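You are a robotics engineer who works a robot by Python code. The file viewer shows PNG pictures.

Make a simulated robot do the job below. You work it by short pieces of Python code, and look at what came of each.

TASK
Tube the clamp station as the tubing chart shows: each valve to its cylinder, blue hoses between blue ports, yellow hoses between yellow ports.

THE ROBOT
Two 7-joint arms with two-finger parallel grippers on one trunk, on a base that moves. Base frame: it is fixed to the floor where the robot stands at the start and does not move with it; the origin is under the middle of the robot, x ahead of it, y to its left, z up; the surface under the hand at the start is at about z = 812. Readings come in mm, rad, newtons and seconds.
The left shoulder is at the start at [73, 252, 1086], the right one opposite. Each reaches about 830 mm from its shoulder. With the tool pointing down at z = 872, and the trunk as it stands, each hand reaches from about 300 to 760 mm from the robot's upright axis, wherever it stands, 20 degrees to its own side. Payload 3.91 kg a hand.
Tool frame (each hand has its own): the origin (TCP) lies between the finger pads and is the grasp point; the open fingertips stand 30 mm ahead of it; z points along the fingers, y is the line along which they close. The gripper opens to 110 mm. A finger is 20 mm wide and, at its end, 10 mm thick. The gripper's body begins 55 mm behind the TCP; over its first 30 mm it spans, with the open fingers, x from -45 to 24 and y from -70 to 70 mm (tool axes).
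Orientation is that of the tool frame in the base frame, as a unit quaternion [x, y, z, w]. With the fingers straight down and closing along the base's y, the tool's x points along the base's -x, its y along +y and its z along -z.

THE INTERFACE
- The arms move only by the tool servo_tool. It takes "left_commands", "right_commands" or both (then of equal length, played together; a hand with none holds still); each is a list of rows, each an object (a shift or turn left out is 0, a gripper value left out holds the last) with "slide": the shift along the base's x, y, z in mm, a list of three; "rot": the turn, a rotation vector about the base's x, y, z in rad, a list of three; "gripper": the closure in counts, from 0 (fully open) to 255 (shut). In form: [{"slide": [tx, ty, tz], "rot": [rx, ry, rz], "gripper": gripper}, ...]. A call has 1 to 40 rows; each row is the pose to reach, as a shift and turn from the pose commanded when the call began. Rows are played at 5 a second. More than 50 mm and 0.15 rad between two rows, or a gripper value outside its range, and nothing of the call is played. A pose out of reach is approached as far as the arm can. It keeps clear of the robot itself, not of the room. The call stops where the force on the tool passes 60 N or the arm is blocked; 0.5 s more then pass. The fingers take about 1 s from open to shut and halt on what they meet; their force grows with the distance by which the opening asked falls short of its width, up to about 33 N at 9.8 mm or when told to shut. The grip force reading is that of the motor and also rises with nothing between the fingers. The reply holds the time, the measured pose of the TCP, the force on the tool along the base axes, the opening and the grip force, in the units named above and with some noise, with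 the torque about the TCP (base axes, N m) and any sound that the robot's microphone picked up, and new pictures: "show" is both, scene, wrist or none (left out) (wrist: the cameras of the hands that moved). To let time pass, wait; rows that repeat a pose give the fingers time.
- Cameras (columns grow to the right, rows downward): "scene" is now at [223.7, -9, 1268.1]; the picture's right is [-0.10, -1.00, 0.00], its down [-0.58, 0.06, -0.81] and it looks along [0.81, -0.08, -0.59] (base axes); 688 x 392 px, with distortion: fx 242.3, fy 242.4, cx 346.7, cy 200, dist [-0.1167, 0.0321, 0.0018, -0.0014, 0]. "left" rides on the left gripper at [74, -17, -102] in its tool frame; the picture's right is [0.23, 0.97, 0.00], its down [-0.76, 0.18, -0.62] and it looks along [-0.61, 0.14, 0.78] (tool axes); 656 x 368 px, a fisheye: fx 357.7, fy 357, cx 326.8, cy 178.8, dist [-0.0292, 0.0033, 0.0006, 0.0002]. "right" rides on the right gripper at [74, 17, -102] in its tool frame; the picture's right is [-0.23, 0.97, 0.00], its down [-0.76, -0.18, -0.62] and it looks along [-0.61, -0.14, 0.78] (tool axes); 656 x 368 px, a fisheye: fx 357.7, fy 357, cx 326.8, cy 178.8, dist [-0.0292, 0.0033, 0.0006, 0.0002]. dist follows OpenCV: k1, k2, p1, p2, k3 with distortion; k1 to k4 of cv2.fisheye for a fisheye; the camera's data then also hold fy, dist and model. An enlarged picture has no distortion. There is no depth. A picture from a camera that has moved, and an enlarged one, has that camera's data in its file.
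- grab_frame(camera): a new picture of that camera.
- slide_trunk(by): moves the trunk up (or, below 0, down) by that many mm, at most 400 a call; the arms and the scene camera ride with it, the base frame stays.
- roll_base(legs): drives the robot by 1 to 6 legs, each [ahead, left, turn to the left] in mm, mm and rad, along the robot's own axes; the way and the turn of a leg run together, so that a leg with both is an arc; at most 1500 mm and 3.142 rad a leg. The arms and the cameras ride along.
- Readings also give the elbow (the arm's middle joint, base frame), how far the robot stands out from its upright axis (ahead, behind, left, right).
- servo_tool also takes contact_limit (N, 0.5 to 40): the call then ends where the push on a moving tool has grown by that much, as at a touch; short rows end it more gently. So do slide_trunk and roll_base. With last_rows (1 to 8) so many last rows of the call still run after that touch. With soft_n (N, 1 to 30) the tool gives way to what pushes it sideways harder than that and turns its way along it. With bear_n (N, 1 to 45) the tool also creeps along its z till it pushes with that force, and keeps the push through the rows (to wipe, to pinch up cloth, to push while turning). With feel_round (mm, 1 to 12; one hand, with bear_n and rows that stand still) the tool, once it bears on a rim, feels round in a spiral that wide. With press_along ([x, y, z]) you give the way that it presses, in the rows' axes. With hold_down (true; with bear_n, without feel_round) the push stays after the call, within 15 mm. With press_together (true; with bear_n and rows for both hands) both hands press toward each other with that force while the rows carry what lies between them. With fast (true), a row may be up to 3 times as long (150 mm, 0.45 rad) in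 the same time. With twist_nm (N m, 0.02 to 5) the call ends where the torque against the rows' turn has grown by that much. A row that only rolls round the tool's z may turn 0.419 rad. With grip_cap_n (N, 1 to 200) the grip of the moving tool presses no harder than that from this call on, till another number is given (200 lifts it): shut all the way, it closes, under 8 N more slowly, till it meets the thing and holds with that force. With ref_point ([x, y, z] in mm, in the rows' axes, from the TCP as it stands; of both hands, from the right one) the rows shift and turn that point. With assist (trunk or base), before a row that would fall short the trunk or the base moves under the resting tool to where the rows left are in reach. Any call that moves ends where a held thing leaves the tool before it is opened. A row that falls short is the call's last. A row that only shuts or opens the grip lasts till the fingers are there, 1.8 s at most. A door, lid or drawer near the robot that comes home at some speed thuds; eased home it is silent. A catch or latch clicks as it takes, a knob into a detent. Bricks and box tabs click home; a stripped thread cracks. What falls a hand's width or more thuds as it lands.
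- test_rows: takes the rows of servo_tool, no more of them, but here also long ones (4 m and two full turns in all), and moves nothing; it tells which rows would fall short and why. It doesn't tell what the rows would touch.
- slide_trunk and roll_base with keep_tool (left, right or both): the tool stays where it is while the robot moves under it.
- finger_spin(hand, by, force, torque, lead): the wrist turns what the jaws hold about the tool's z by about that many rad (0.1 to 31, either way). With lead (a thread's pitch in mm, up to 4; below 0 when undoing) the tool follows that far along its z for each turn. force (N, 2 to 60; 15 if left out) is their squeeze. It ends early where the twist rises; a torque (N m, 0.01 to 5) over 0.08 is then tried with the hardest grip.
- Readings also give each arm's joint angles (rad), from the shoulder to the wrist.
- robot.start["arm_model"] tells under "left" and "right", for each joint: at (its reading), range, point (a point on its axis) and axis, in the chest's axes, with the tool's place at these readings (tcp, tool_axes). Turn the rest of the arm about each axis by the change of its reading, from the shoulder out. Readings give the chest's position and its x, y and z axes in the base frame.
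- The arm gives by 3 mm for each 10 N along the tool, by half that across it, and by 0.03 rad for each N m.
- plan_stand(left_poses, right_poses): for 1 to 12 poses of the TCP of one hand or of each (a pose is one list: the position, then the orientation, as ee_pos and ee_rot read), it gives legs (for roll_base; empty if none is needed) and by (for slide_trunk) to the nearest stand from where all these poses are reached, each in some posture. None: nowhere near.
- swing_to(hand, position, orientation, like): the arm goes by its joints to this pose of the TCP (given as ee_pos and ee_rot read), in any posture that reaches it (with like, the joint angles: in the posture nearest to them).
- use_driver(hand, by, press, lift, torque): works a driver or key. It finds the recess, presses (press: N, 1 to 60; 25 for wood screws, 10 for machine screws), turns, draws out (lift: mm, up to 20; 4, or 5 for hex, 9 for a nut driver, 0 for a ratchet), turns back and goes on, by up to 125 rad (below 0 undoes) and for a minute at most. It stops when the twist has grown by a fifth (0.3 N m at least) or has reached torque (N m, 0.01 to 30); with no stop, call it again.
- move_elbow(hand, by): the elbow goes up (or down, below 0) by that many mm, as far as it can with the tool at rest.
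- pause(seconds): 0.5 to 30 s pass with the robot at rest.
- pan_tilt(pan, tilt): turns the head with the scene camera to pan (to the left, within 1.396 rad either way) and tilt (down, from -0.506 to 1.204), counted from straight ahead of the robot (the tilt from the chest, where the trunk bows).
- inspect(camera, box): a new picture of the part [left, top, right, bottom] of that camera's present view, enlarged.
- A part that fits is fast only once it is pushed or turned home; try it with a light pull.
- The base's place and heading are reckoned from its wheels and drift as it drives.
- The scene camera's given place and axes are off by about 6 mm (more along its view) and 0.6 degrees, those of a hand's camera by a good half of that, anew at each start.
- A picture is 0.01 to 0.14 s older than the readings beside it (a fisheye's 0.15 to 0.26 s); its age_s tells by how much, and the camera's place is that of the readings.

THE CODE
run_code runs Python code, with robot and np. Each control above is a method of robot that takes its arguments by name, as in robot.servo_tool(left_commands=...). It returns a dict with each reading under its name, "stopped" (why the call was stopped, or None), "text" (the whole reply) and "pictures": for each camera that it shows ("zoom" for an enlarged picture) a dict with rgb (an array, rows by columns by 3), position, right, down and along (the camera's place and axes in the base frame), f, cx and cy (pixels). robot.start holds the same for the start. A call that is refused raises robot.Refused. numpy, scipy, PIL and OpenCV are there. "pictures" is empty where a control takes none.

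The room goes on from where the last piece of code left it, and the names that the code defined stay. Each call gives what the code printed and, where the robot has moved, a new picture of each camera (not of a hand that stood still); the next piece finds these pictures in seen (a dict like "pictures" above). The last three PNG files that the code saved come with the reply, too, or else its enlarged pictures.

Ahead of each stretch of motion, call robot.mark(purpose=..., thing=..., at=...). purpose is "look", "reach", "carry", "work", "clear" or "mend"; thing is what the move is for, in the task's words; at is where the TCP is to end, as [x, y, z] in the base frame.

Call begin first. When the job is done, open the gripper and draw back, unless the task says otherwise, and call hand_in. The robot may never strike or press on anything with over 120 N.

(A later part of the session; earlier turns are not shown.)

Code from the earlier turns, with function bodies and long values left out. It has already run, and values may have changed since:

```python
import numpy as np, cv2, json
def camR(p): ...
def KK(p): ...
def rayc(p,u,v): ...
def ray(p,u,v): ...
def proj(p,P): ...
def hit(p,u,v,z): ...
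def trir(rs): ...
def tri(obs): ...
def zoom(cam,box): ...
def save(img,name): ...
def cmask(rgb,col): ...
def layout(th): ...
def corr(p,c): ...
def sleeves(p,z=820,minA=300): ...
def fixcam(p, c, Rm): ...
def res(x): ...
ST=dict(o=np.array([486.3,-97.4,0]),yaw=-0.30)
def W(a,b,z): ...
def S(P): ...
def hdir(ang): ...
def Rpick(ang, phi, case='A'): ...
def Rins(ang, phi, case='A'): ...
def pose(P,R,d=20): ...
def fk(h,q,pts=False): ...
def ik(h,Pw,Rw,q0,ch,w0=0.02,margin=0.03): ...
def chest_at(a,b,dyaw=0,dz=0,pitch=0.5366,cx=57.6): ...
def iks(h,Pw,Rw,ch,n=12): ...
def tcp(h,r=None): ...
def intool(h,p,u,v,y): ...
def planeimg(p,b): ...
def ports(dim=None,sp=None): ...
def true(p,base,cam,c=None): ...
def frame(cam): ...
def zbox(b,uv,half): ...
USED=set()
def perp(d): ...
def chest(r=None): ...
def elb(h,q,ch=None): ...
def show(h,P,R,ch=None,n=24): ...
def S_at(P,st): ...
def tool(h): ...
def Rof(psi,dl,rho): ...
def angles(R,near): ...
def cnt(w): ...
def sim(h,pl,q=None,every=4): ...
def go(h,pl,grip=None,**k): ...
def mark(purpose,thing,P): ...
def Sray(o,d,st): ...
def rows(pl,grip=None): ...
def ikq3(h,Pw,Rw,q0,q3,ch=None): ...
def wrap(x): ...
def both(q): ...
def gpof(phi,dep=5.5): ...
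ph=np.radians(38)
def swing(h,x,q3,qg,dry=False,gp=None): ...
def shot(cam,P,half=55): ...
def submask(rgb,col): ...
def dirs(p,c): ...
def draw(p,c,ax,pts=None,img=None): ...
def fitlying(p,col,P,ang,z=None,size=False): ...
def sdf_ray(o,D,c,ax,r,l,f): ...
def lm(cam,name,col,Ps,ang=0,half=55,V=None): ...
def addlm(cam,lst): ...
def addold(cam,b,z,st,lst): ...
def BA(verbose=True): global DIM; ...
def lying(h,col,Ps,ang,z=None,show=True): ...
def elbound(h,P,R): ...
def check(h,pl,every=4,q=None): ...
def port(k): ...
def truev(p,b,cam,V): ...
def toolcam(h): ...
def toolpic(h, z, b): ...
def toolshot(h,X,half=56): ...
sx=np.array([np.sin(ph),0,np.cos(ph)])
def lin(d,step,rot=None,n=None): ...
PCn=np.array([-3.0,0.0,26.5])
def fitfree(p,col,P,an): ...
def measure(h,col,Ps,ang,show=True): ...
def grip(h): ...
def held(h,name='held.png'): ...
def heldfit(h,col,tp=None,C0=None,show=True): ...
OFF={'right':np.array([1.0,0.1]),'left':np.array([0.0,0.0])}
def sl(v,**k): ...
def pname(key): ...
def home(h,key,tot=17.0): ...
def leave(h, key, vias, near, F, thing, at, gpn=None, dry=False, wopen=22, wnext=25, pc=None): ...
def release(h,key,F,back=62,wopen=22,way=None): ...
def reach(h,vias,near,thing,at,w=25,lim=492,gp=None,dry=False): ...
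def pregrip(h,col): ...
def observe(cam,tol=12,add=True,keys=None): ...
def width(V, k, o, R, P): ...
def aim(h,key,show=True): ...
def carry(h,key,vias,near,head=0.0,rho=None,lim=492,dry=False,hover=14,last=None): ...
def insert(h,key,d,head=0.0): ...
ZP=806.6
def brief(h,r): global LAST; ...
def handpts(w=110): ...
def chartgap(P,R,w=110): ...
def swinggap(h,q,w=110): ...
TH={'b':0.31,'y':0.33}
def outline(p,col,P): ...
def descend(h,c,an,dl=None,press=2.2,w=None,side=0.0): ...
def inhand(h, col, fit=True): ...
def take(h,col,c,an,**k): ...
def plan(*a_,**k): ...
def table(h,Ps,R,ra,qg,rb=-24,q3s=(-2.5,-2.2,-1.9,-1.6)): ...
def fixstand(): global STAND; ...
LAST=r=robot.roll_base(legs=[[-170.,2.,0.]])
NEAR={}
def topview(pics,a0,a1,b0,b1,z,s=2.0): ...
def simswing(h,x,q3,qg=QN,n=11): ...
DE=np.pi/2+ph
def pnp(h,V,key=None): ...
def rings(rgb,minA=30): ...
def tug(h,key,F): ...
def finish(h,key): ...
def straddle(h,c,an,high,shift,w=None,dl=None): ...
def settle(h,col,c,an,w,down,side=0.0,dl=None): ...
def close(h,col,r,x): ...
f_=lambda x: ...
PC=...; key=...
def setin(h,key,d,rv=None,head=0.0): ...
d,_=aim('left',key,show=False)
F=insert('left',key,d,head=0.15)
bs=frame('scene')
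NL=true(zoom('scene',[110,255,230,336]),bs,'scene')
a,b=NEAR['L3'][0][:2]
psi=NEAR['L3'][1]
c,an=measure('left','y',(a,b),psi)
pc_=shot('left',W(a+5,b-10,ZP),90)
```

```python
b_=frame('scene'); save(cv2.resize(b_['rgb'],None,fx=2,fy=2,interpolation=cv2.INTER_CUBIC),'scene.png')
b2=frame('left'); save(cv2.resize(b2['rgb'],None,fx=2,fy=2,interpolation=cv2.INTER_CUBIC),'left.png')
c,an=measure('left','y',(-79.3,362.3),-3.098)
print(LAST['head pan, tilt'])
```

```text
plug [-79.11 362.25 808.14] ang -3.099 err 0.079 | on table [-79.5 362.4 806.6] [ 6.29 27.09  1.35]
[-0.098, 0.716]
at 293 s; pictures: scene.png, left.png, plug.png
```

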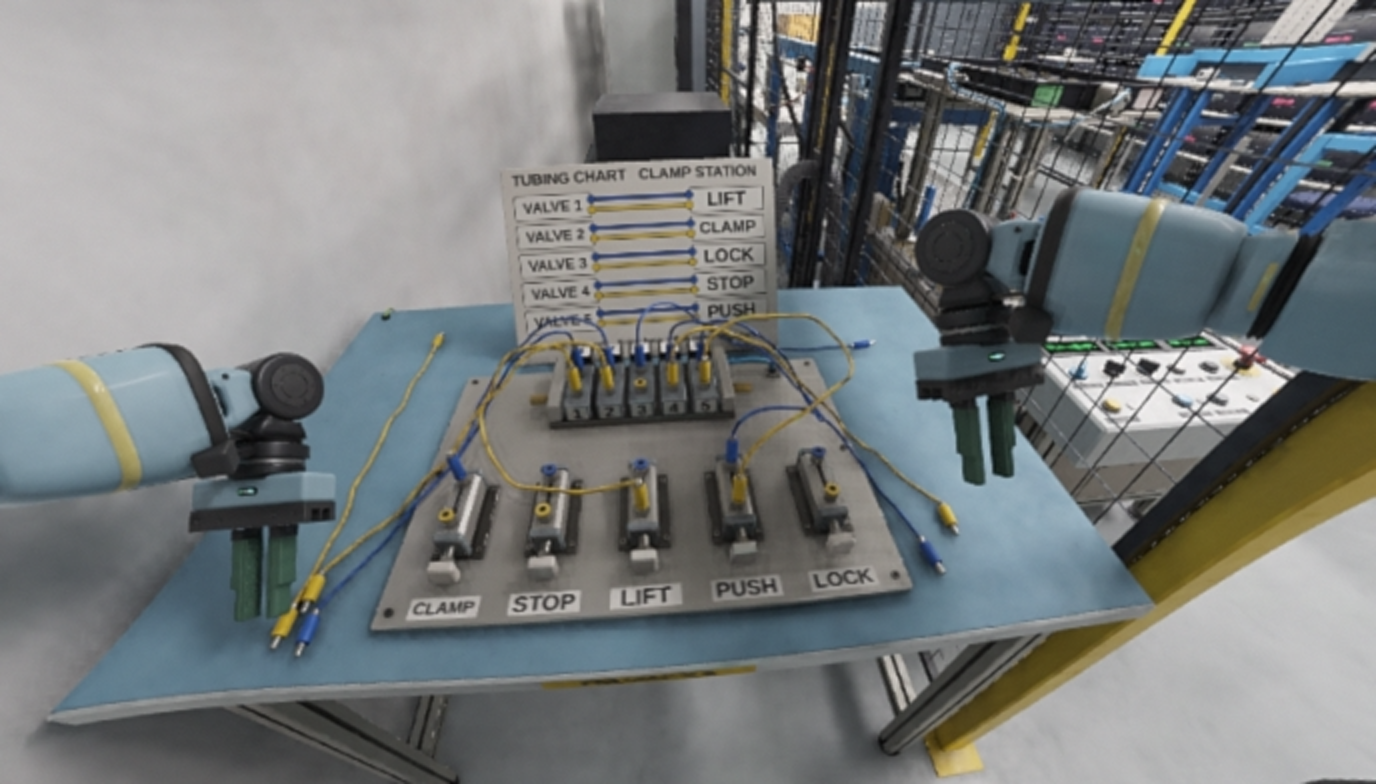

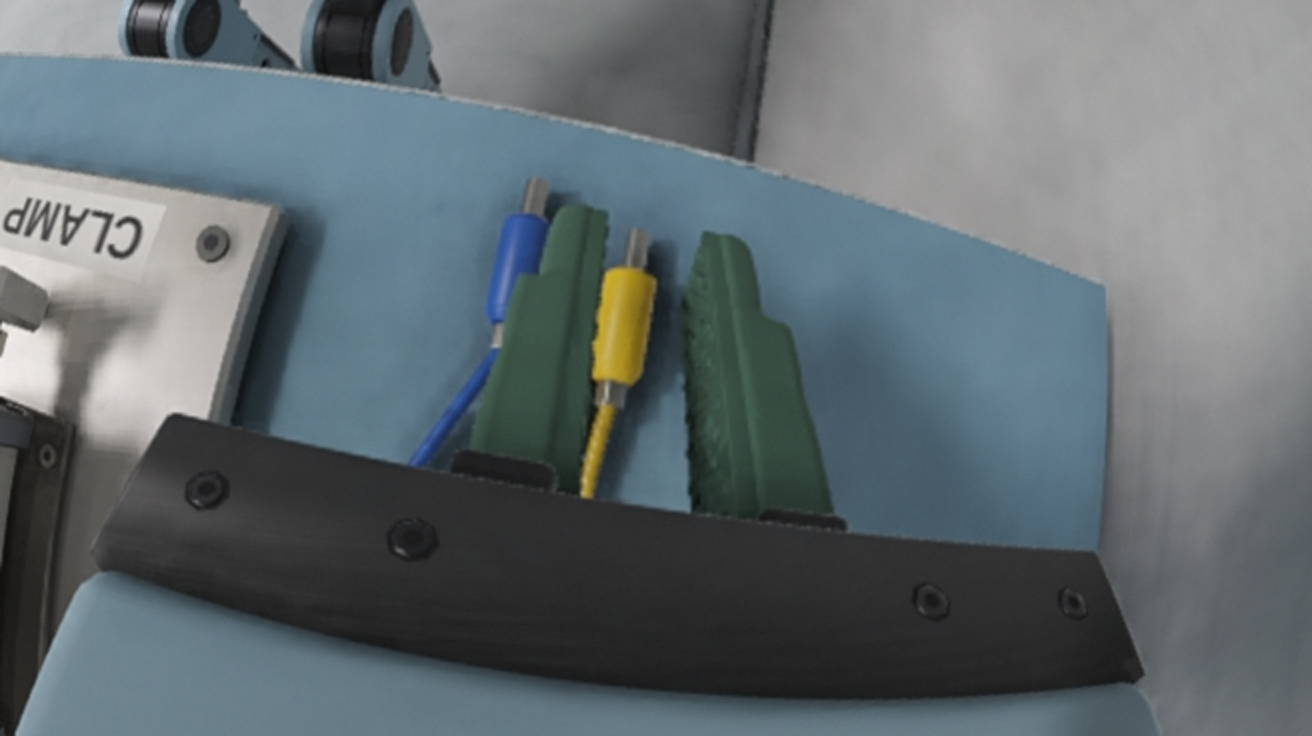

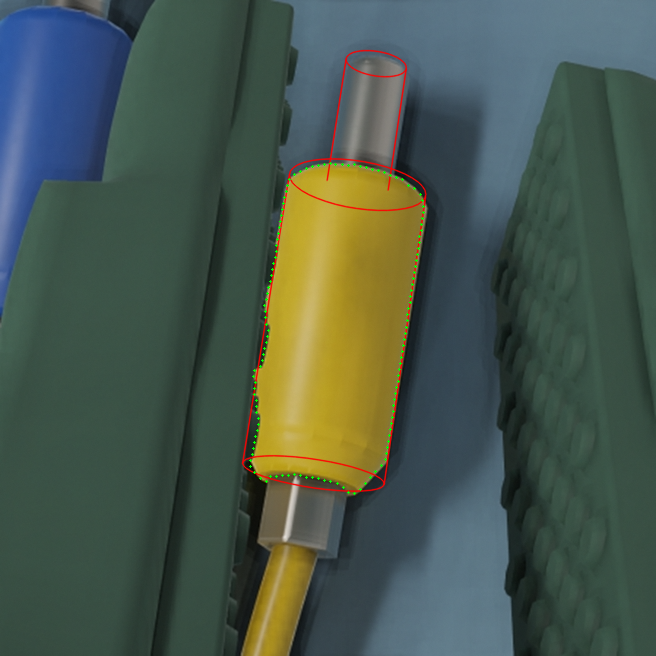

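```python
print(PCn,sx)
PC=take('left','y',c+hdir(an)*3.5,an,side=-1,w=17.5,press=1.2)
print(PC)
```

```text
[-3.   0.  26.5] [0.62 0.   0.79]
descend [ -0.09   0.72 -29.11] rot [0.   0.   0.01]
t=294.5 stop=None gp=[-80.4 363.2 807.9] F=[-0.8, 1.6, 1.8] w=18.5 q=[ 2.16  0.75 -2.16  1.2   2.17 -1.92  0.38] el=[-177.  441. 1084.] cz=1095.8 
in hand: along,side,yaw,r,l [-2.55 -1.28  0.02  6.38 27.27] err 0.113
t=295.1 stop=None gp=[-80.9 364.1 808.2] F=[-0.4, 1.3, 3.5] w=11.5 q=[ 2.16  0.75 -2.16  1.19  2.17 -1.92  0.38] el=[-181.  440. 1081.] cz=1095.8 
[-4.57 -0.45 24.49]
at 295 s; pictures: scene, left, held.png
```

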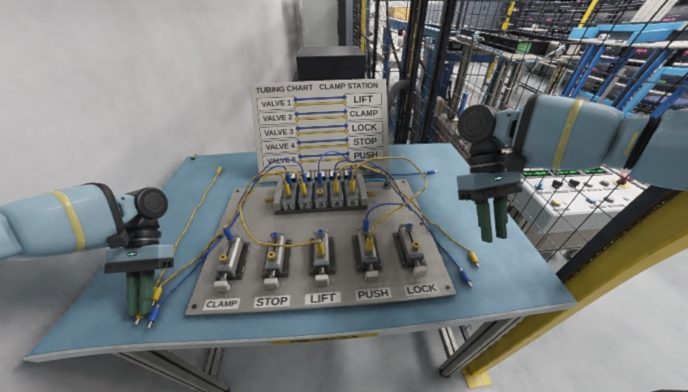

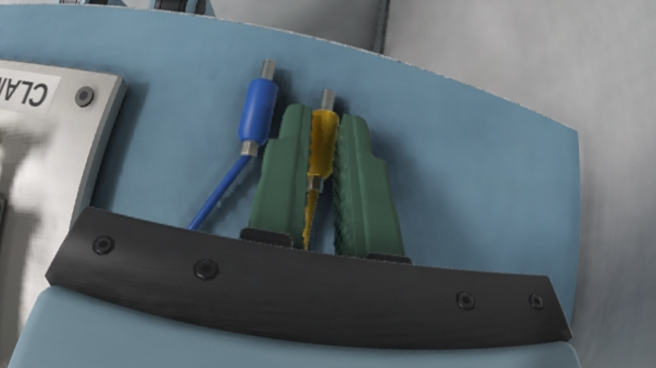

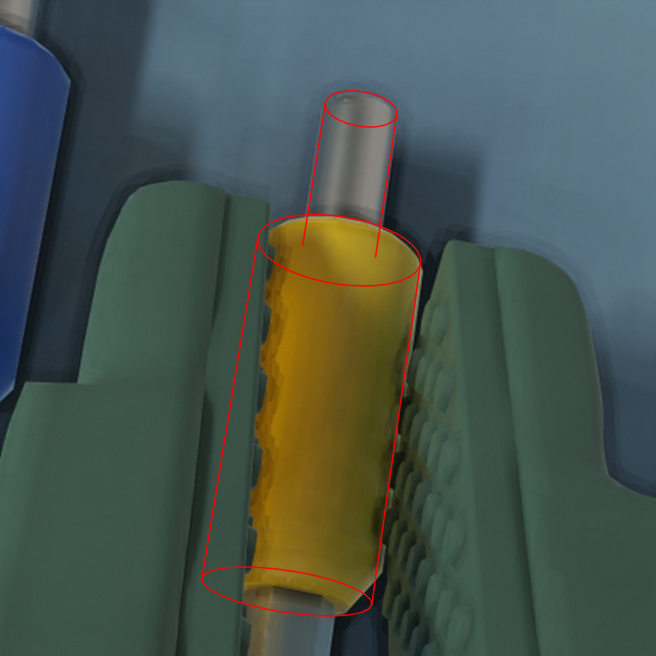

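```python
key=('V',2,'y'); hd=0.2
vias=[[-55,325,895,np.pi-0.05,0.72,0],[10,195,985,np.pi-0.1,1.15,0],[110,60,1022,np.pi+0.05,1.8,0],[181,2,980,np.pi+hd,DE-0.03,0]]
try: carry('left',key,vias,NEAR,head=hd,last=[np.pi+hd,DE,0],lim=480,dry=True)
except SystemExit as e: print(e)
print(NEAR)
```

```text
Traceback (most recent call last):
  File "code111", line 3, in <module>
    try: carry('left',key,vias,NEAR,head=hd,last=[np.pi+hd,DE,0],lim=480,dry=True)
         ~~~~~^^^^^^^^^^^^^^^^^^^^^^^^^^^^^^^^^^^^^^^^^^^^^^^^^^^^^^^^^^^^^^^^^^^^
  File "code49", line 83, in carry
    T=port(key); rho=(-np.pi if h=='right' else np.pi) if rho is None else rho; P0,R0=tool(h); g=S(P0+R0@PC); an=angles(R0,near)
                                                                                                                 ~~~~~~^^^^^^^^^
  File "code19", line 8, in angles
    s_=least_squares(lambda x:np.r_[Rot.from_matrix(Rof(*x)@R.T).as_rotvec(),1e-4*(x-near)],np.array(near,float)); return s_.x
                                                                                            ~~~~~~~~^^^^^^^^^^^^
TypeError: float() argument must be a string or a real number, not 'dict'
at 295 s; pictures: none, as the robot has not moved
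```

```python
print(NEAR)
NP=[np.pi,ph,0]
try: carry('left',key,vias,NP,head=hd,last=[np.pi+hd,DE,0],lim=480,dry=True)
except SystemExit as e: print(e)
```

```text
{'L5': (array([-35.4 , 394.16, 807.5 ]), np.float64(3.1118324975486837)), 'L4': (array([-13.27, 364.59, 807.5 ]), np.float64(3.0102472615368407)), 'L2': (array([-42.46, 349.38, 807.5 ]), np.float64(3.1728078010765524)), 'L3': (array([-77.96, 363.16, 807.5 ]), np.float64(3.1788465906816485)), 'L1': (array([-86.47, 334.75, 807.5 ]), np.float64(3.2080322935961236)), 'R1': (array([-106.72, -285.48,  807.5 ]), np.float64(3.128429364713375)), 'R2': (array([ -47.99, -334.97,  807.5 ]), np.float64(-2.982946256819727)), 'R3': (array([  -6.66, -342.35,  807.5 ]), np.float64(3.1229777141490556)), 'R4': (array([ -88.78, -446.66,  807.5 ]), np.float64(-2.9789058592158444)), 'R5': (array([  15.17, -457.69,  807.5 ]), np.float64(-2.0475855741097564))}
rows 20 bound 468 every row is in reach
0 [-78. 364. 817.] [ 2.18  0.76 -2.16  1.21  2.18 -1.94  0.39] 0.0 el [-180.  444. 1087.] bound 465
4 [-34. 284. 933.] [ 2.46  0.61 -2.18  1.29  2.3  -1.95  0.48] 0.0 el [-163.  402. 1170.] bound 430
8 [  37.  153. 1001.] [ 2.61  0.41 -2.04  1.32  2.23 -1.66  0.68] 0.0 el [-157.  342. 1227.] bound 366
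12 [ 114.   56. 1022.] [ 2.68  0.22 -2.06  1.31  1.99 -1.29  1.01] 0.0 el [-153.  278. 1254.] bound 306
16 [187.   1. 945.] [ 2.57 -0.05 -2.27  1.23  1.59 -0.98  1.5 ] 0.0 el [-134.  194. 1218.] bound 245
19 [189.   0. 911.] [ 2.52 -0.07 -2.3   1.23  1.53 -0.94  1.56] 0.0 el [-128.  189. 1200.] bound 245
20 every row is in reach
not run
at 295 s; pictures: scene
```

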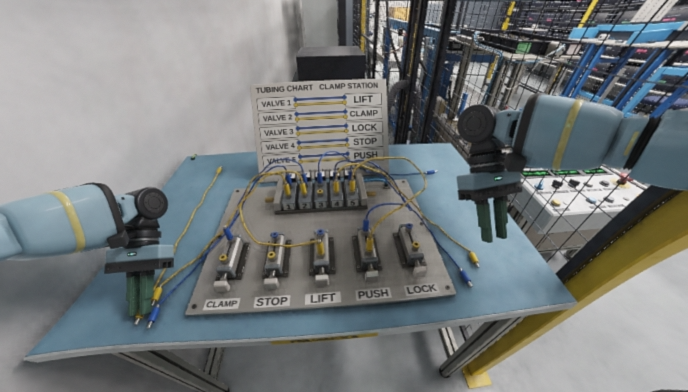

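```python
d=carry('left',key,vias,NP,head=hd,last=[np.pi+hd,DE,0],lim=480)
```

```text
rows 20 bound 468 every row is in reach
t=299.4 stop=None gp=[188.8   1.4 904.7] F=[-0.1, -0.5, 0.0] w=11.5 q=[ 2.46 -0.01 -2.18  1.24  1.4  -1.03  1.57] el=[-121.  205. 1181.] cz=1095.5 
pnp e [ 1.6  2.4 -1.7  0.4  0.2  0.1] rms 0.37 {'V2y': 4.181}
tip-port [-0.96  2.33 13.08] axis [ 6. -1.]
at 300 s; pictures: scene, left, aim.png
```

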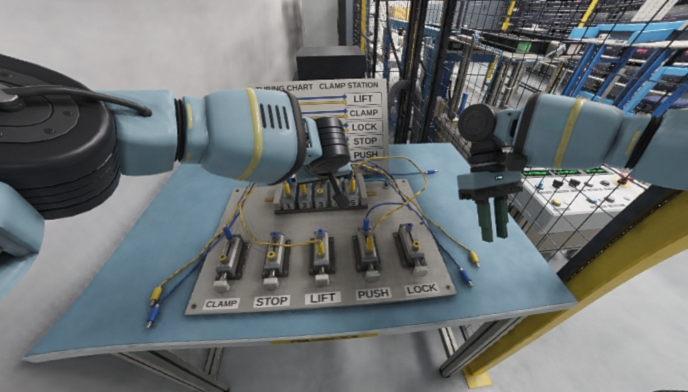

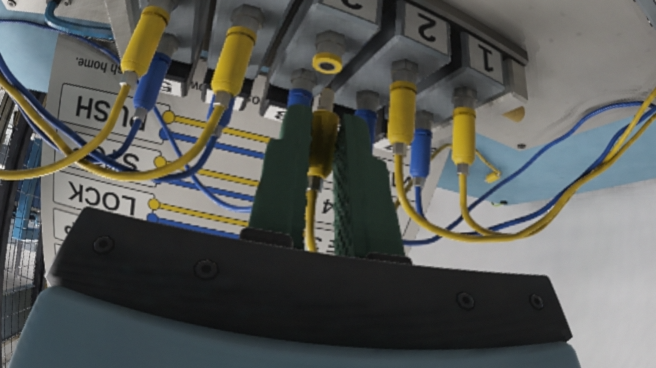

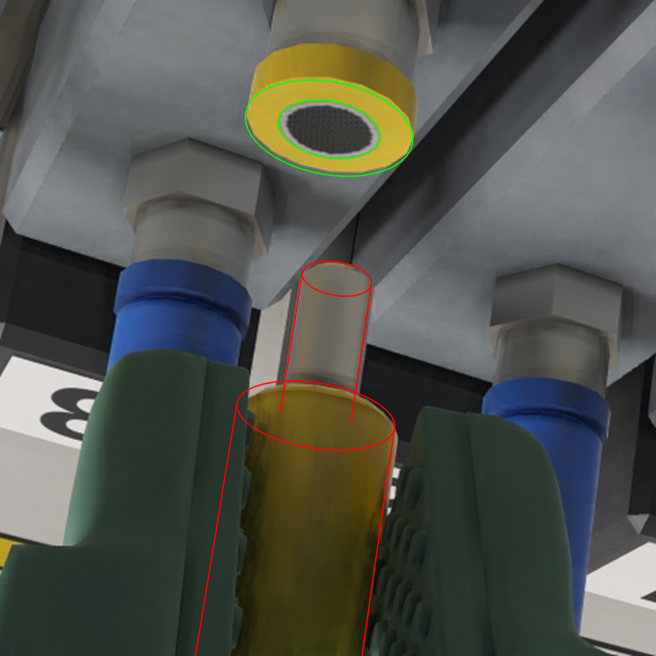

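```python
def lower(h,key,d,head,left=3.0):
    o=OFF[h]; d=d+hdir(ST['yaw']+head)*o[0]+hdir(ST['yaw']+head+np.pi/2)*o[1]; H=-d[2]-left
    mark('work',f"push the {'blue' if key[2]=='b' else 'yellow'} plug home in "+pname(key),tcp(h)[0]+d-[0,0,13])
    go(h,[sl(np.r_[d[:2]*s,-H*t]) for s,t in ((0.6,0.35),(1,0.75),(1,1))]); return aim(h,key)[0]
d=lower('left',key,d,hd)
```

```text
t=300.4 stop=None gp=[190.3  -1.6 895.8] F=[-0.1, -0.3, 0.1] w=11.5 q=[ 2.44 -0.02 -2.19  1.22  1.39 -1.02  1.57] el=[-118.  203. 1175.] cz=1095.5 
pnp e [ 2.1  3.5 -1.4  0.1  0.4  0.1] rms 0.32 {'V2y': 4.184}
tip-port [0.7  0.16 5.04] axis [4. 1.]
at 300 s; pictures: scene, left, aim.png
```

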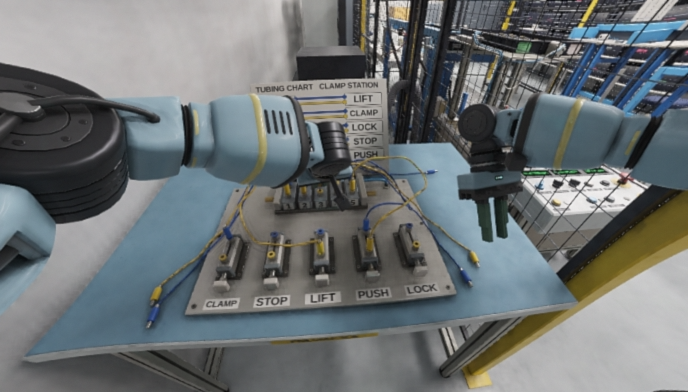

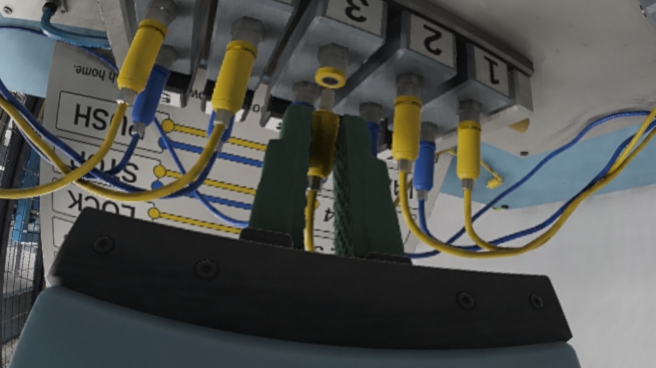

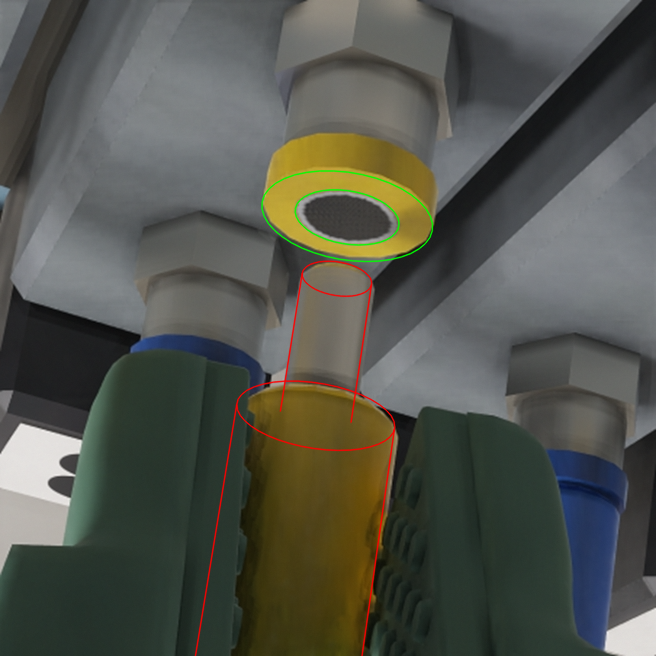

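```python
F=insert('left',key,d,head=hd)
```

```text
t=302.1 stop=None gp=[190.3  -0.8 888.3] F=[0.3, 1.9, 3.2] w=11.5 q=[ 2.42 -0.03 -2.19  1.22  1.38 -1.02  1.58] el=[-116.  201. 1172.] cz=1095.5 
no ports seen
tip-port [ 1.49 -0.19 -4.13] axis [8. 2.]
t=303.7 stop=None gp=[190.4  -1.4 879.8] F=[-1.3, 2.1, 17.3] w=11.5 q=[ 2.35 -0.   -2.13  1.21  1.27 -1.06  1.6 ] el=[-114.  203. 1155.] cz=1098.1 ['heard: snap']
no ports seen
tip-port [  1.87  -0.76 -12.62] axis [22.  5.]
pushed: depth 12.6 F 17.3 snap True
t=304.7 stop=None gp=[191.3  -1.5 879.9] F=[0.7, -0.8, -1.9] w=11.5 q=[ 2.35  0.   -2.12  1.21  1.29 -1.06  1.57] el=[-112.  208. 1156.] cz=1097.8 
no ports seen
tip-port [  2.29  -0.91 -12.56] axis [2. 3.]
t=305.3 stop=None gp=[191.4  -1.9 880.4] F=[-0.8, -1.2, -7.6] w=11.5 q=[ 2.35  0.   -2.12  1.2   1.3  -1.06  1.56] el=[-112.  208. 1156.] cz=1097.8 
no ports seen
tip-port [  2.29  -1.38 -12.1 ] axis [-3.  2.]
pulled: depth 12.1 F [-0.8, -1.2, -7.6]
at 305 s; pictures: scene, left, aim.png
```

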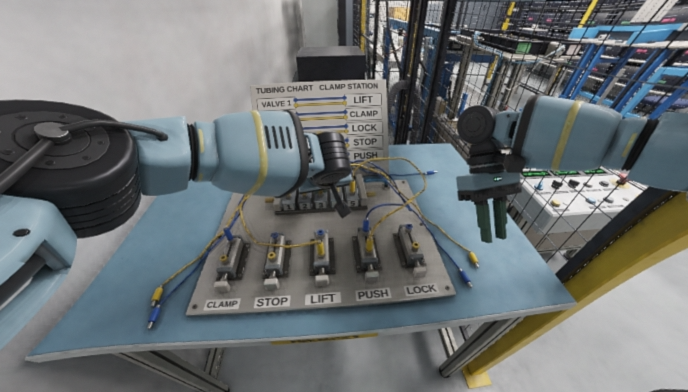

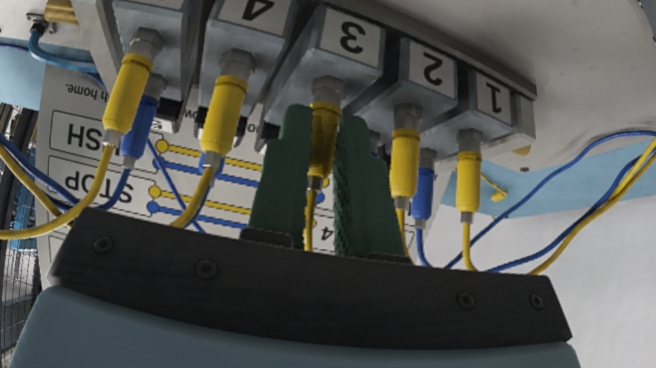

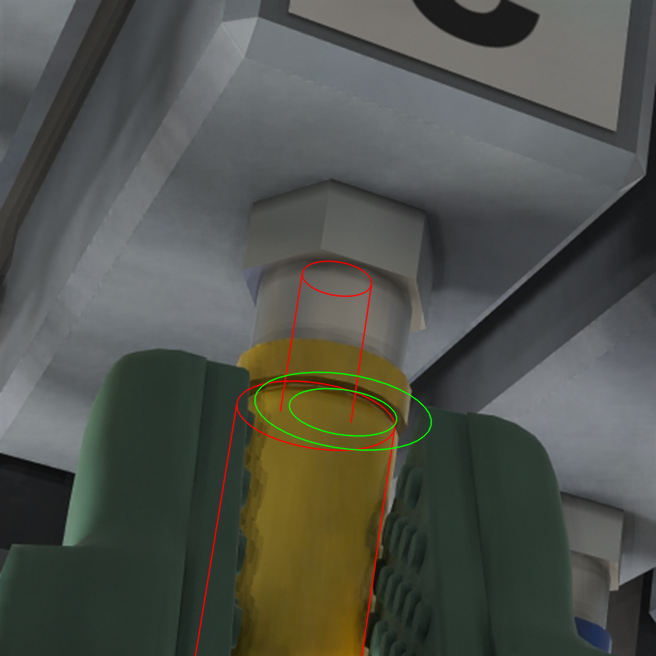

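```python
r=release('left',key,F)
b_=frame('scene'); z_=zoom('scene',[130,190,330,340]); save(z_['rgb'],'z1.png')
z_=zoom('scene',[330,140,500,300]); save(z_['rgb'],'z2.png')
b2=frame('left'); save(cv2.resize(b2['rgb'],None,fx=2,fy=2,interpolation=cv2.INTER_CUBIC)[::-1,::-1],'left.png')
```

```text
t=307.4 stop=None gp=[152.9  -8.1 929.2] F=[1.1, -0.4, 0.0] w=22.4 q=[ 2.48  0.04 -2.08  1.39  1.34 -1.14  1.65] el=[-128.  216. 1196.] cz=1096.7
at 307 s; pictures: scene, left, z1.png, z2.png, left.png
```

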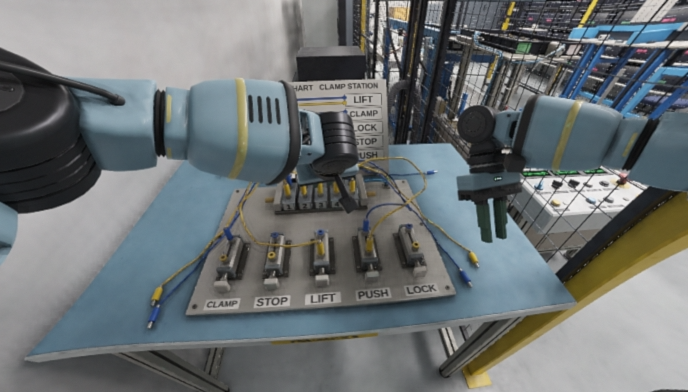

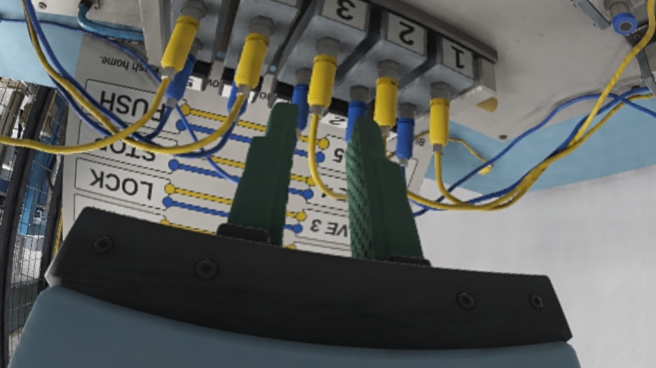

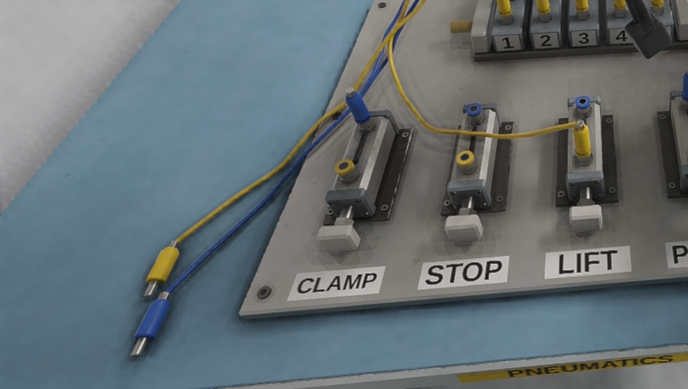

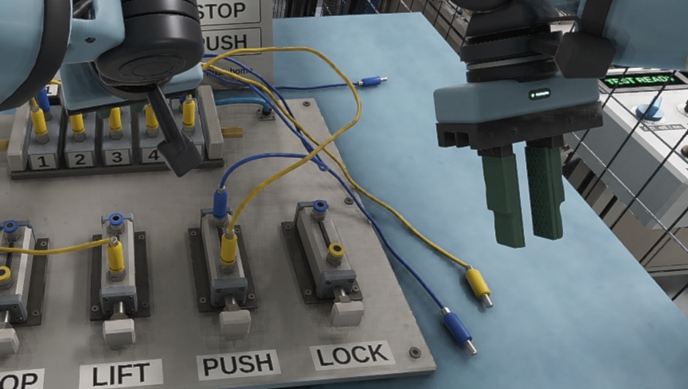

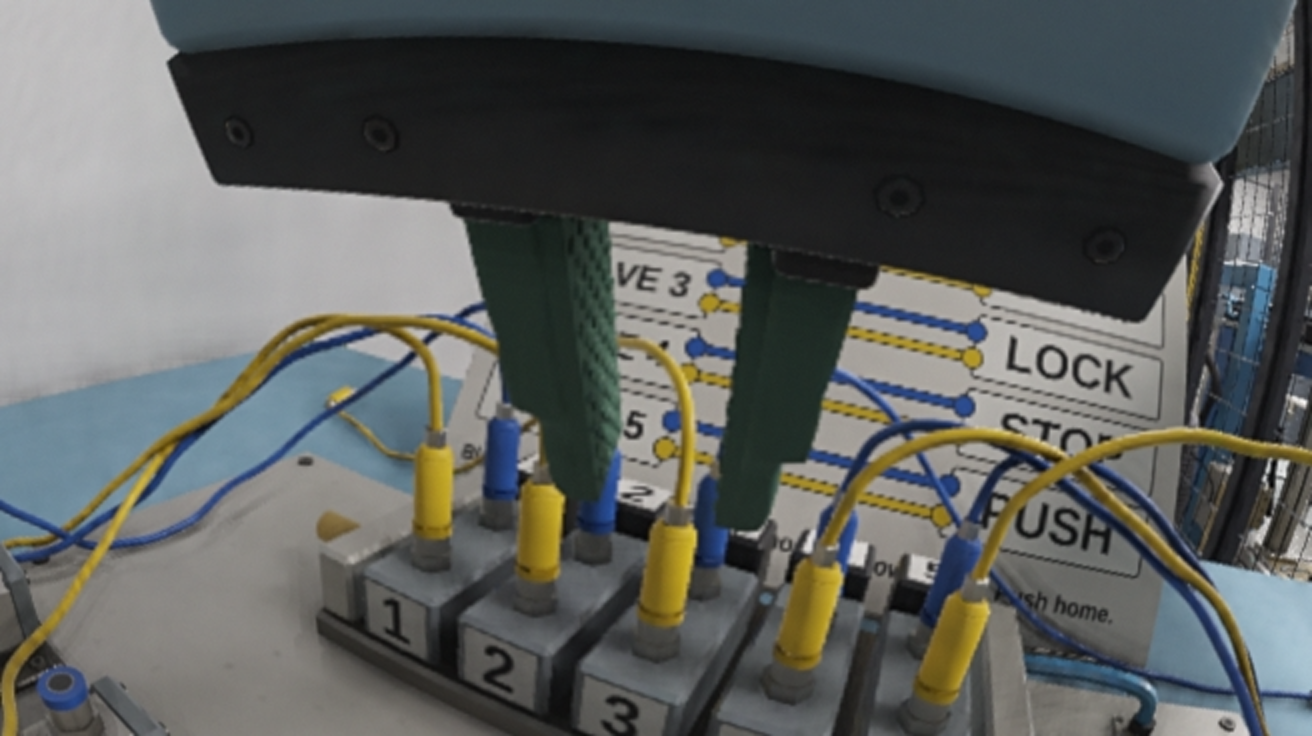

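```python
vias=[[105,35,968,np.pi+0.1,1.95,0],[15,180,965,np.pi-0.05,1.2,0],[-65,310,885,np.pi+0.02,0.72,0],[-86.5,334.7,ZP+28,3.21,ph,0]]
r=reach('left',vias,[np.pi+0.2,DE,0],"blue hose's loose plug (valve 1)",W(-86.5,334.7,ZP+20),w=19,lim=478)
c1,an1=measure('left','b',(-86.5,334.7),3.21)
```

```text
rows 17 bound 467 every row is in reach
t=311.1 stop=None gp=[-87.4 333.5 832.9] F=[0.4, -1.3, 0.3] w=19.7 q=[ 2.17  0.78 -2.07  1.3   2.19 -1.94  0.52] el=[-184.  448. 1092.] cz=1098.1 
plug [-86.87 334.07 804.44] ang -3.094 err 0.035 | on table [-86.08 333.9  806.6 ] [ 6.17 26.57  1.24]
at 311 s; pictures: scene, left, plug.png
```

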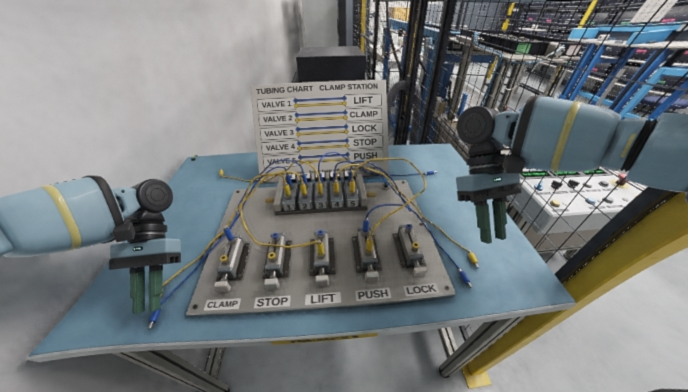

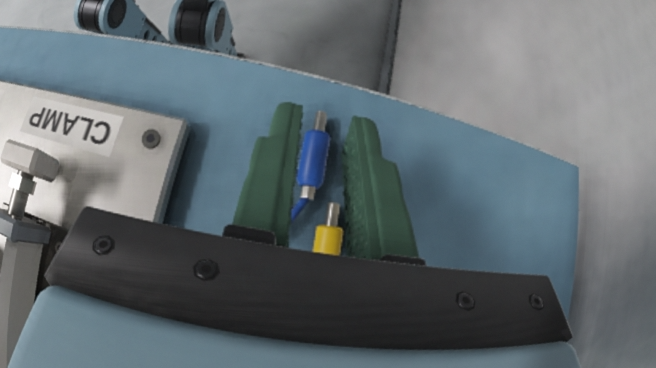

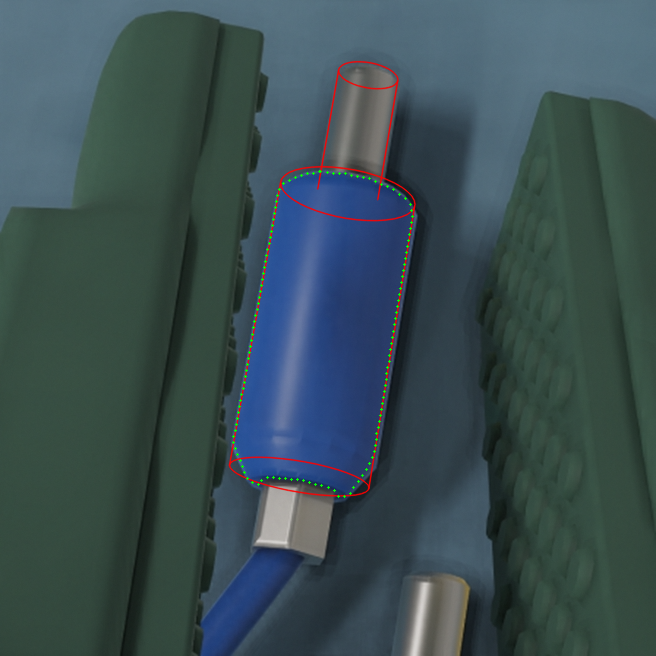

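```python
TH['b']=0.31
r=reach('right',[[-49,-335,ZP+28,np.pi+0.16,ph,0]],[np.pi+0.1,ph+0.25,0],"blue hose's loose plug (valve 4)",W(-48,-335,ZP+20),w=19,lim=575)
c,an=measure('right','b',(-48,-335),np.pi+0.16)
```

```text
rows 6 bound 481 every row is in reach
t=312.8 stop=None gp=[ -49.3 -334.   834.7] F=[0.6, 0.8, 0.3] w=19.1 q=[ 2.14  0.56 -2.06  1.15  2.13 -2.02  0.37] el=[-142. -427. 1087.] cz=1098.1 
plug [   1.02 -324.07  973.71] ang -1.651 err 0.0 | on table [ -62.12 -308.67  806.6 ] [ 3.  28.   1.5]
at 313 s; pictures: scene, right, plug.png
```

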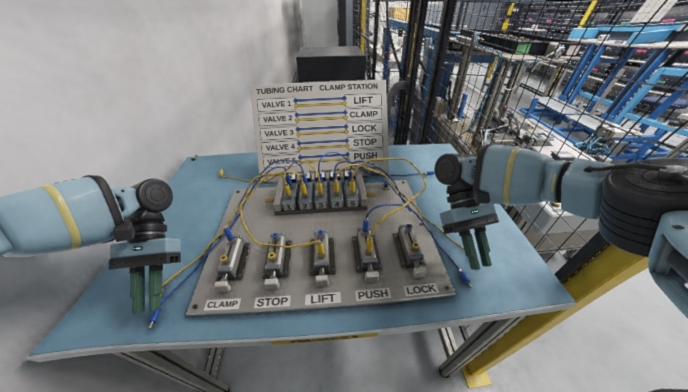

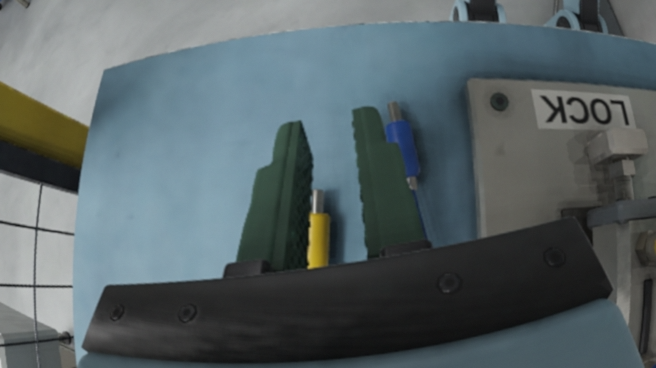

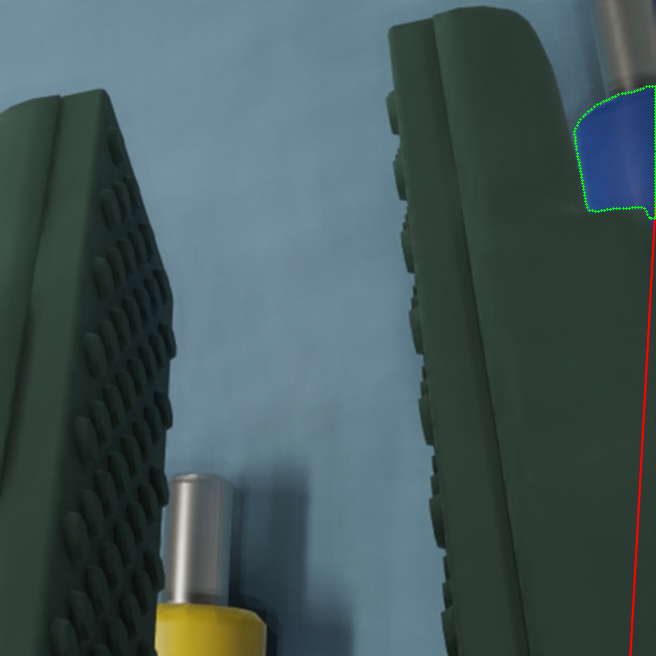

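```python
b=frame('right'); tb=true(b,b,'right')
A=hit(tb,393,106,ZP); B=hit(tb,412,187,ZP); print(S(A),S(B))
m=S((A+B)/2); a_=np.arctan2(*(S(A)-S(B))[1::-1]); print(m,a_)
c,an=measure('right','b',m[:2],a_)
zs=shot('scene',W(m[0],m[1],ZP),30); save(draw(zs,c,hdir(an)),'z.png')
```

```text
[ -78.15 -308.21  806.6 ] [ -35.89 -300.6   806.6 ]
[ -57.02 -304.41  806.6 ] -2.963551811415826
plug [ -55.97 -303.95  802.97] ang -2.951 err 0.299 | on table [ -54.92 -302.34  806.6 ] [ 4.19 27.42 -0.99]
at 313 s; pictures: plug.png, z.png
```

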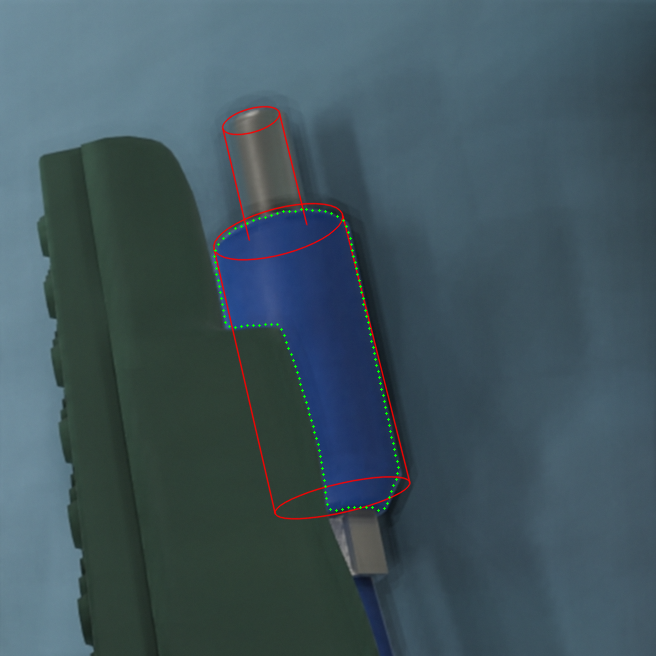

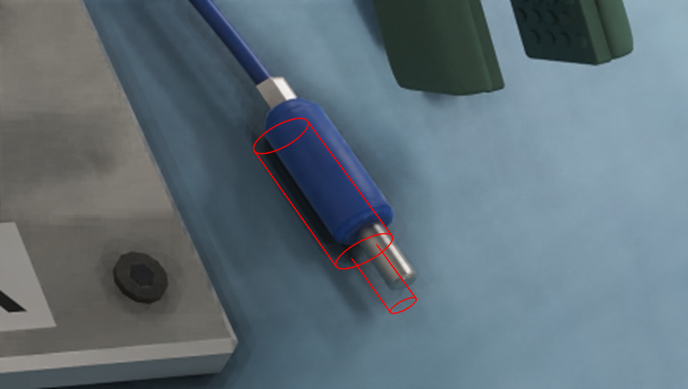

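```python
r=reach('right',[[-55.3,-304.5,ZP+19,2*np.pi-2.99,ph,0]],[np.pi+0.16,ph,0],"blue hose's loose plug (valve 4)",W(-55,-304,ZP+20),w=23,lim=575)
c,an=measure('right','b',(-55.3,-304.5),-2.99)
```

```text
rows 5 bound 446 every row is in reach
t=313.8 stop=None gp=[ -54.5 -304.   825.7] F=[-0.3, 0.6, -0.5] w=23.4 q=[ 2.16  0.52 -2.09  1.19  2.19 -1.96  0.44] el=[-138. -411. 1087.] cz=1095.8 
plug [ -53.38 -302.02  806.59] ang -2.985 err 0.04 | on table [ -53.3  -302.01  806.6 ] [ 6.25 26.76  1.22]
at 314 s; pictures: scene, right, plug.png
```

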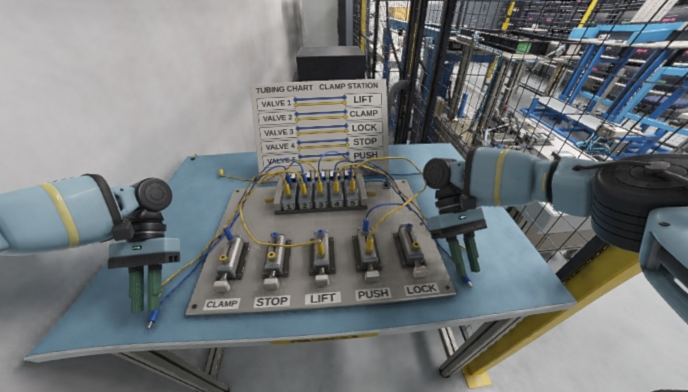

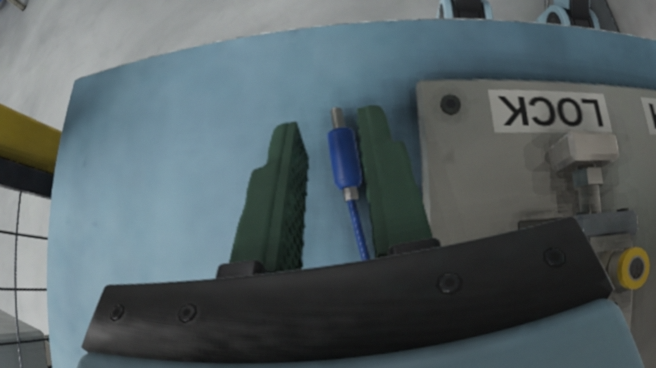

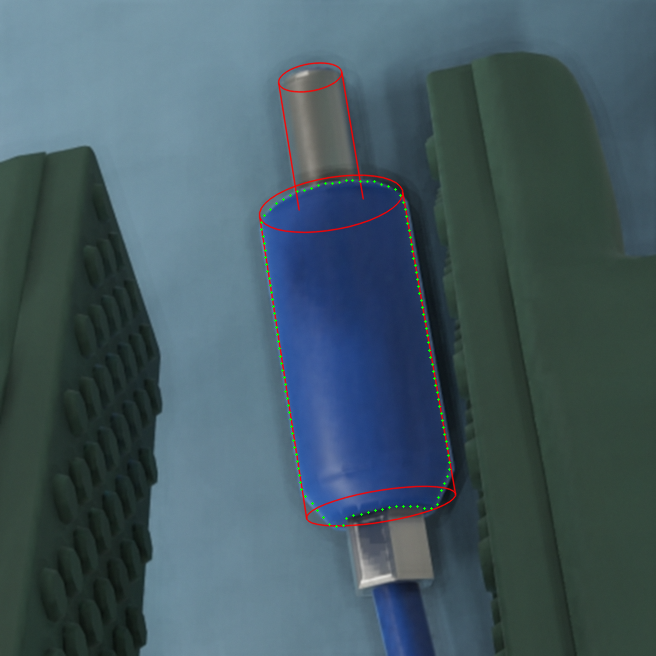

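```python
P,R=tool('right')
for p in [(-45,70,-55),(-45,-70,-55),(-24,70,-55),(-24,-70,-55),(-24,-70,-85),(-24,70,-85)]: print(p,S(P+R@np.array(p,float)).round())
zs=shot('scene',W(30,-240,850),45); im=zs['rgb'].copy()
for p in [(-45,70,-55),(-45,-70,-55),(-24,70,-55),(-24,-70,-55),(24,70,-55),(24,-70,-55)]:
    uv=proj(zs,P+R@np.array(p,float)); uv=np.ravel(uv); cv2.circle(im,(int(uv[0]),int(uv[1])),3,(255,0,0),-1)
save(im,'z.png')
z2=zoom('right',[470,120,656,330]); save(z2['rgb'],'z2.png')
```

```text
(-45, 70, -55) [  24. -221.  843.]
(-45, -70, -55) [  45. -359.  843.]
(-24, 70, -55) [  11. -223.  859.]
(-24, -70, -55) [  32. -361.  860.]
(-24, -70, -85) [  56. -358.  878.]
(-24, 70, -85) [  34. -219.  878.]
at 314 s; pictures: z.png, z2.png
```

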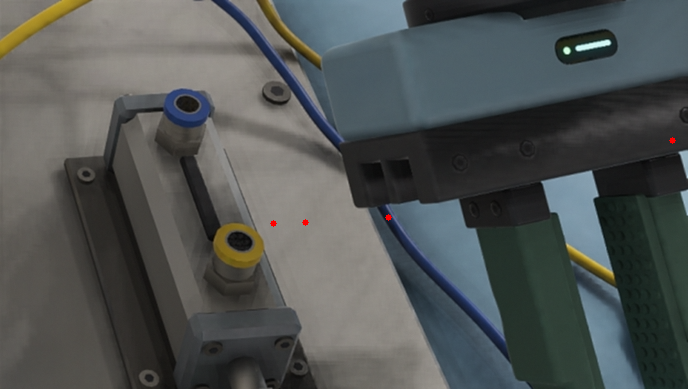

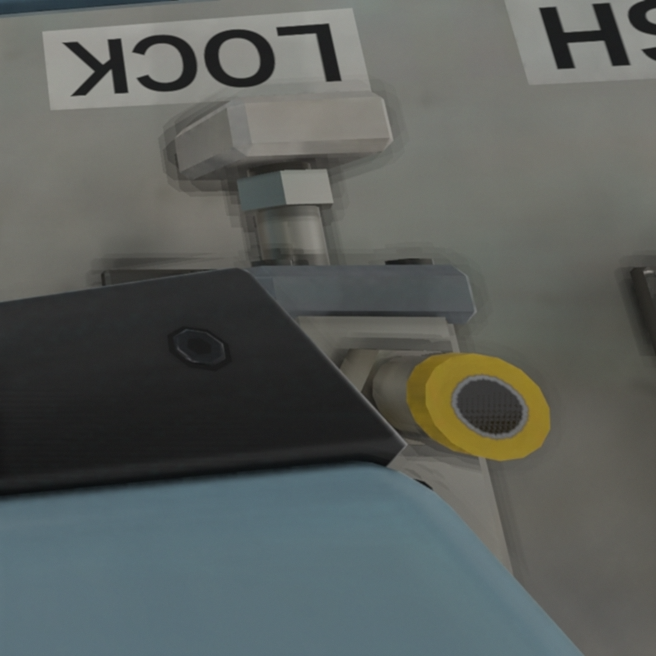

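```python
PC=take('right','b',c+hdir(an)*1.0,an,w=21,press=1.6)
print(PC)
```

```text
descend [  0.1    1.83 -20.66] rot [0. 0. 0.]
t=315.1 stop=None gp=[ -55.3 -303.1  807.5] F=[-1.5, 1.0, 5.9] w=21.9 q=[ 2.12  0.51 -2.09  1.16  2.17 -1.94  0.42] el=[-132. -409. 1078.] cz=1095.9 
in hand: along,side,yaw,r,l [-0.25 -1.51 -0.    6.3  26.97] err 0.035
t=315.8 stop=None gp=[ -53.8 -303.8  807.2] F=[0.8, -0.6, 3.8] w=11.4 q=[ 2.12  0.51 -2.09  1.15  2.17 -1.94  0.42] el=[-134. -408. 1073.] cz=1095.8 
[-3.15  0.3  26.3 ]
at 316 s; pictures: scene, right, held.png
```

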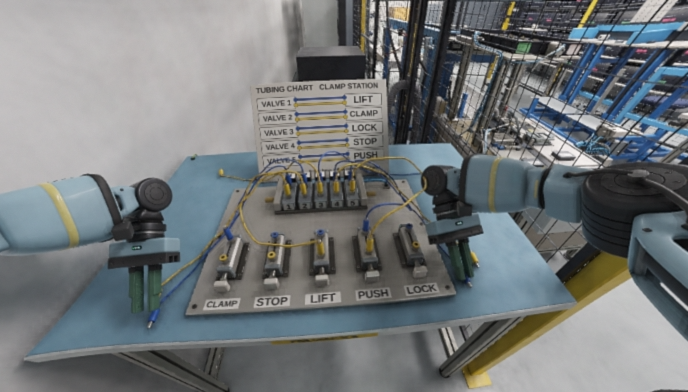

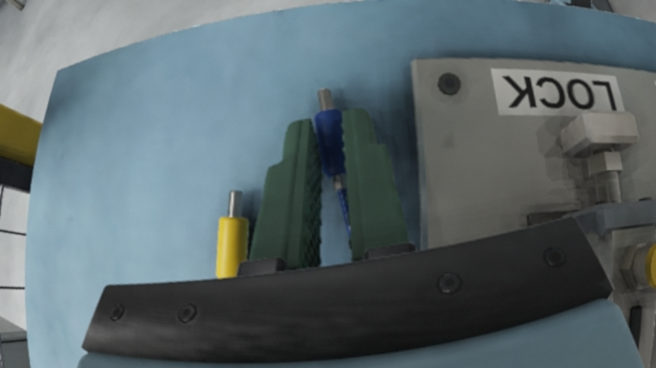

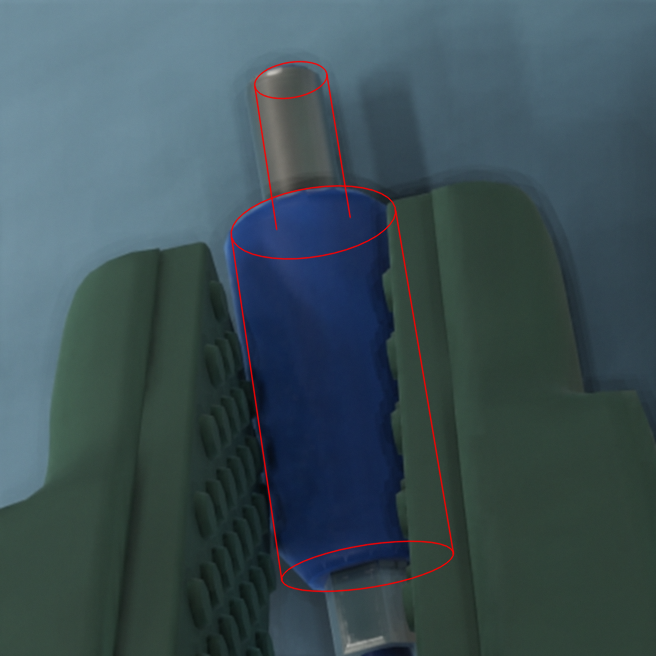

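```python
key=('C',1,'b'); hd=0.0; PC[1]=0.0
vias=[[-45,-292,888,np.pi+0.1,0.75,0],[0,-190,975,np.pi+0.05,1.3,0],[55,-60,990,np.pi,1.9,0],[64,62,955,np.pi,DE-0.05,0]]
d=carry('right',key,vias,[np.pi+0.16,ph,0],head=hd,last=[np.pi+hd,DE,0],lim=570)
```

```text
rows 19 bound 449 every row is in reach
t=320.0 stop=None gp=[ 54.7  99.  904.7] F=[-0.6, -0.1, 0.5] w=11.3 q=[ 2.48 -0.18 -2.    1.48  1.28 -1.19  1.78] el=[-131. -184. 1190.] cz=1094.1 
pnp e [-1.2  3.5 -0.9 -0.3 -0.7  0.2] rms 0.14 {'C2b': 4.209, 'C1b': 4.219}
tip-port [ 0.98 -1.76 15.61] axis [7. 2.]
at 320 s; pictures: scene, right, aim.png
```

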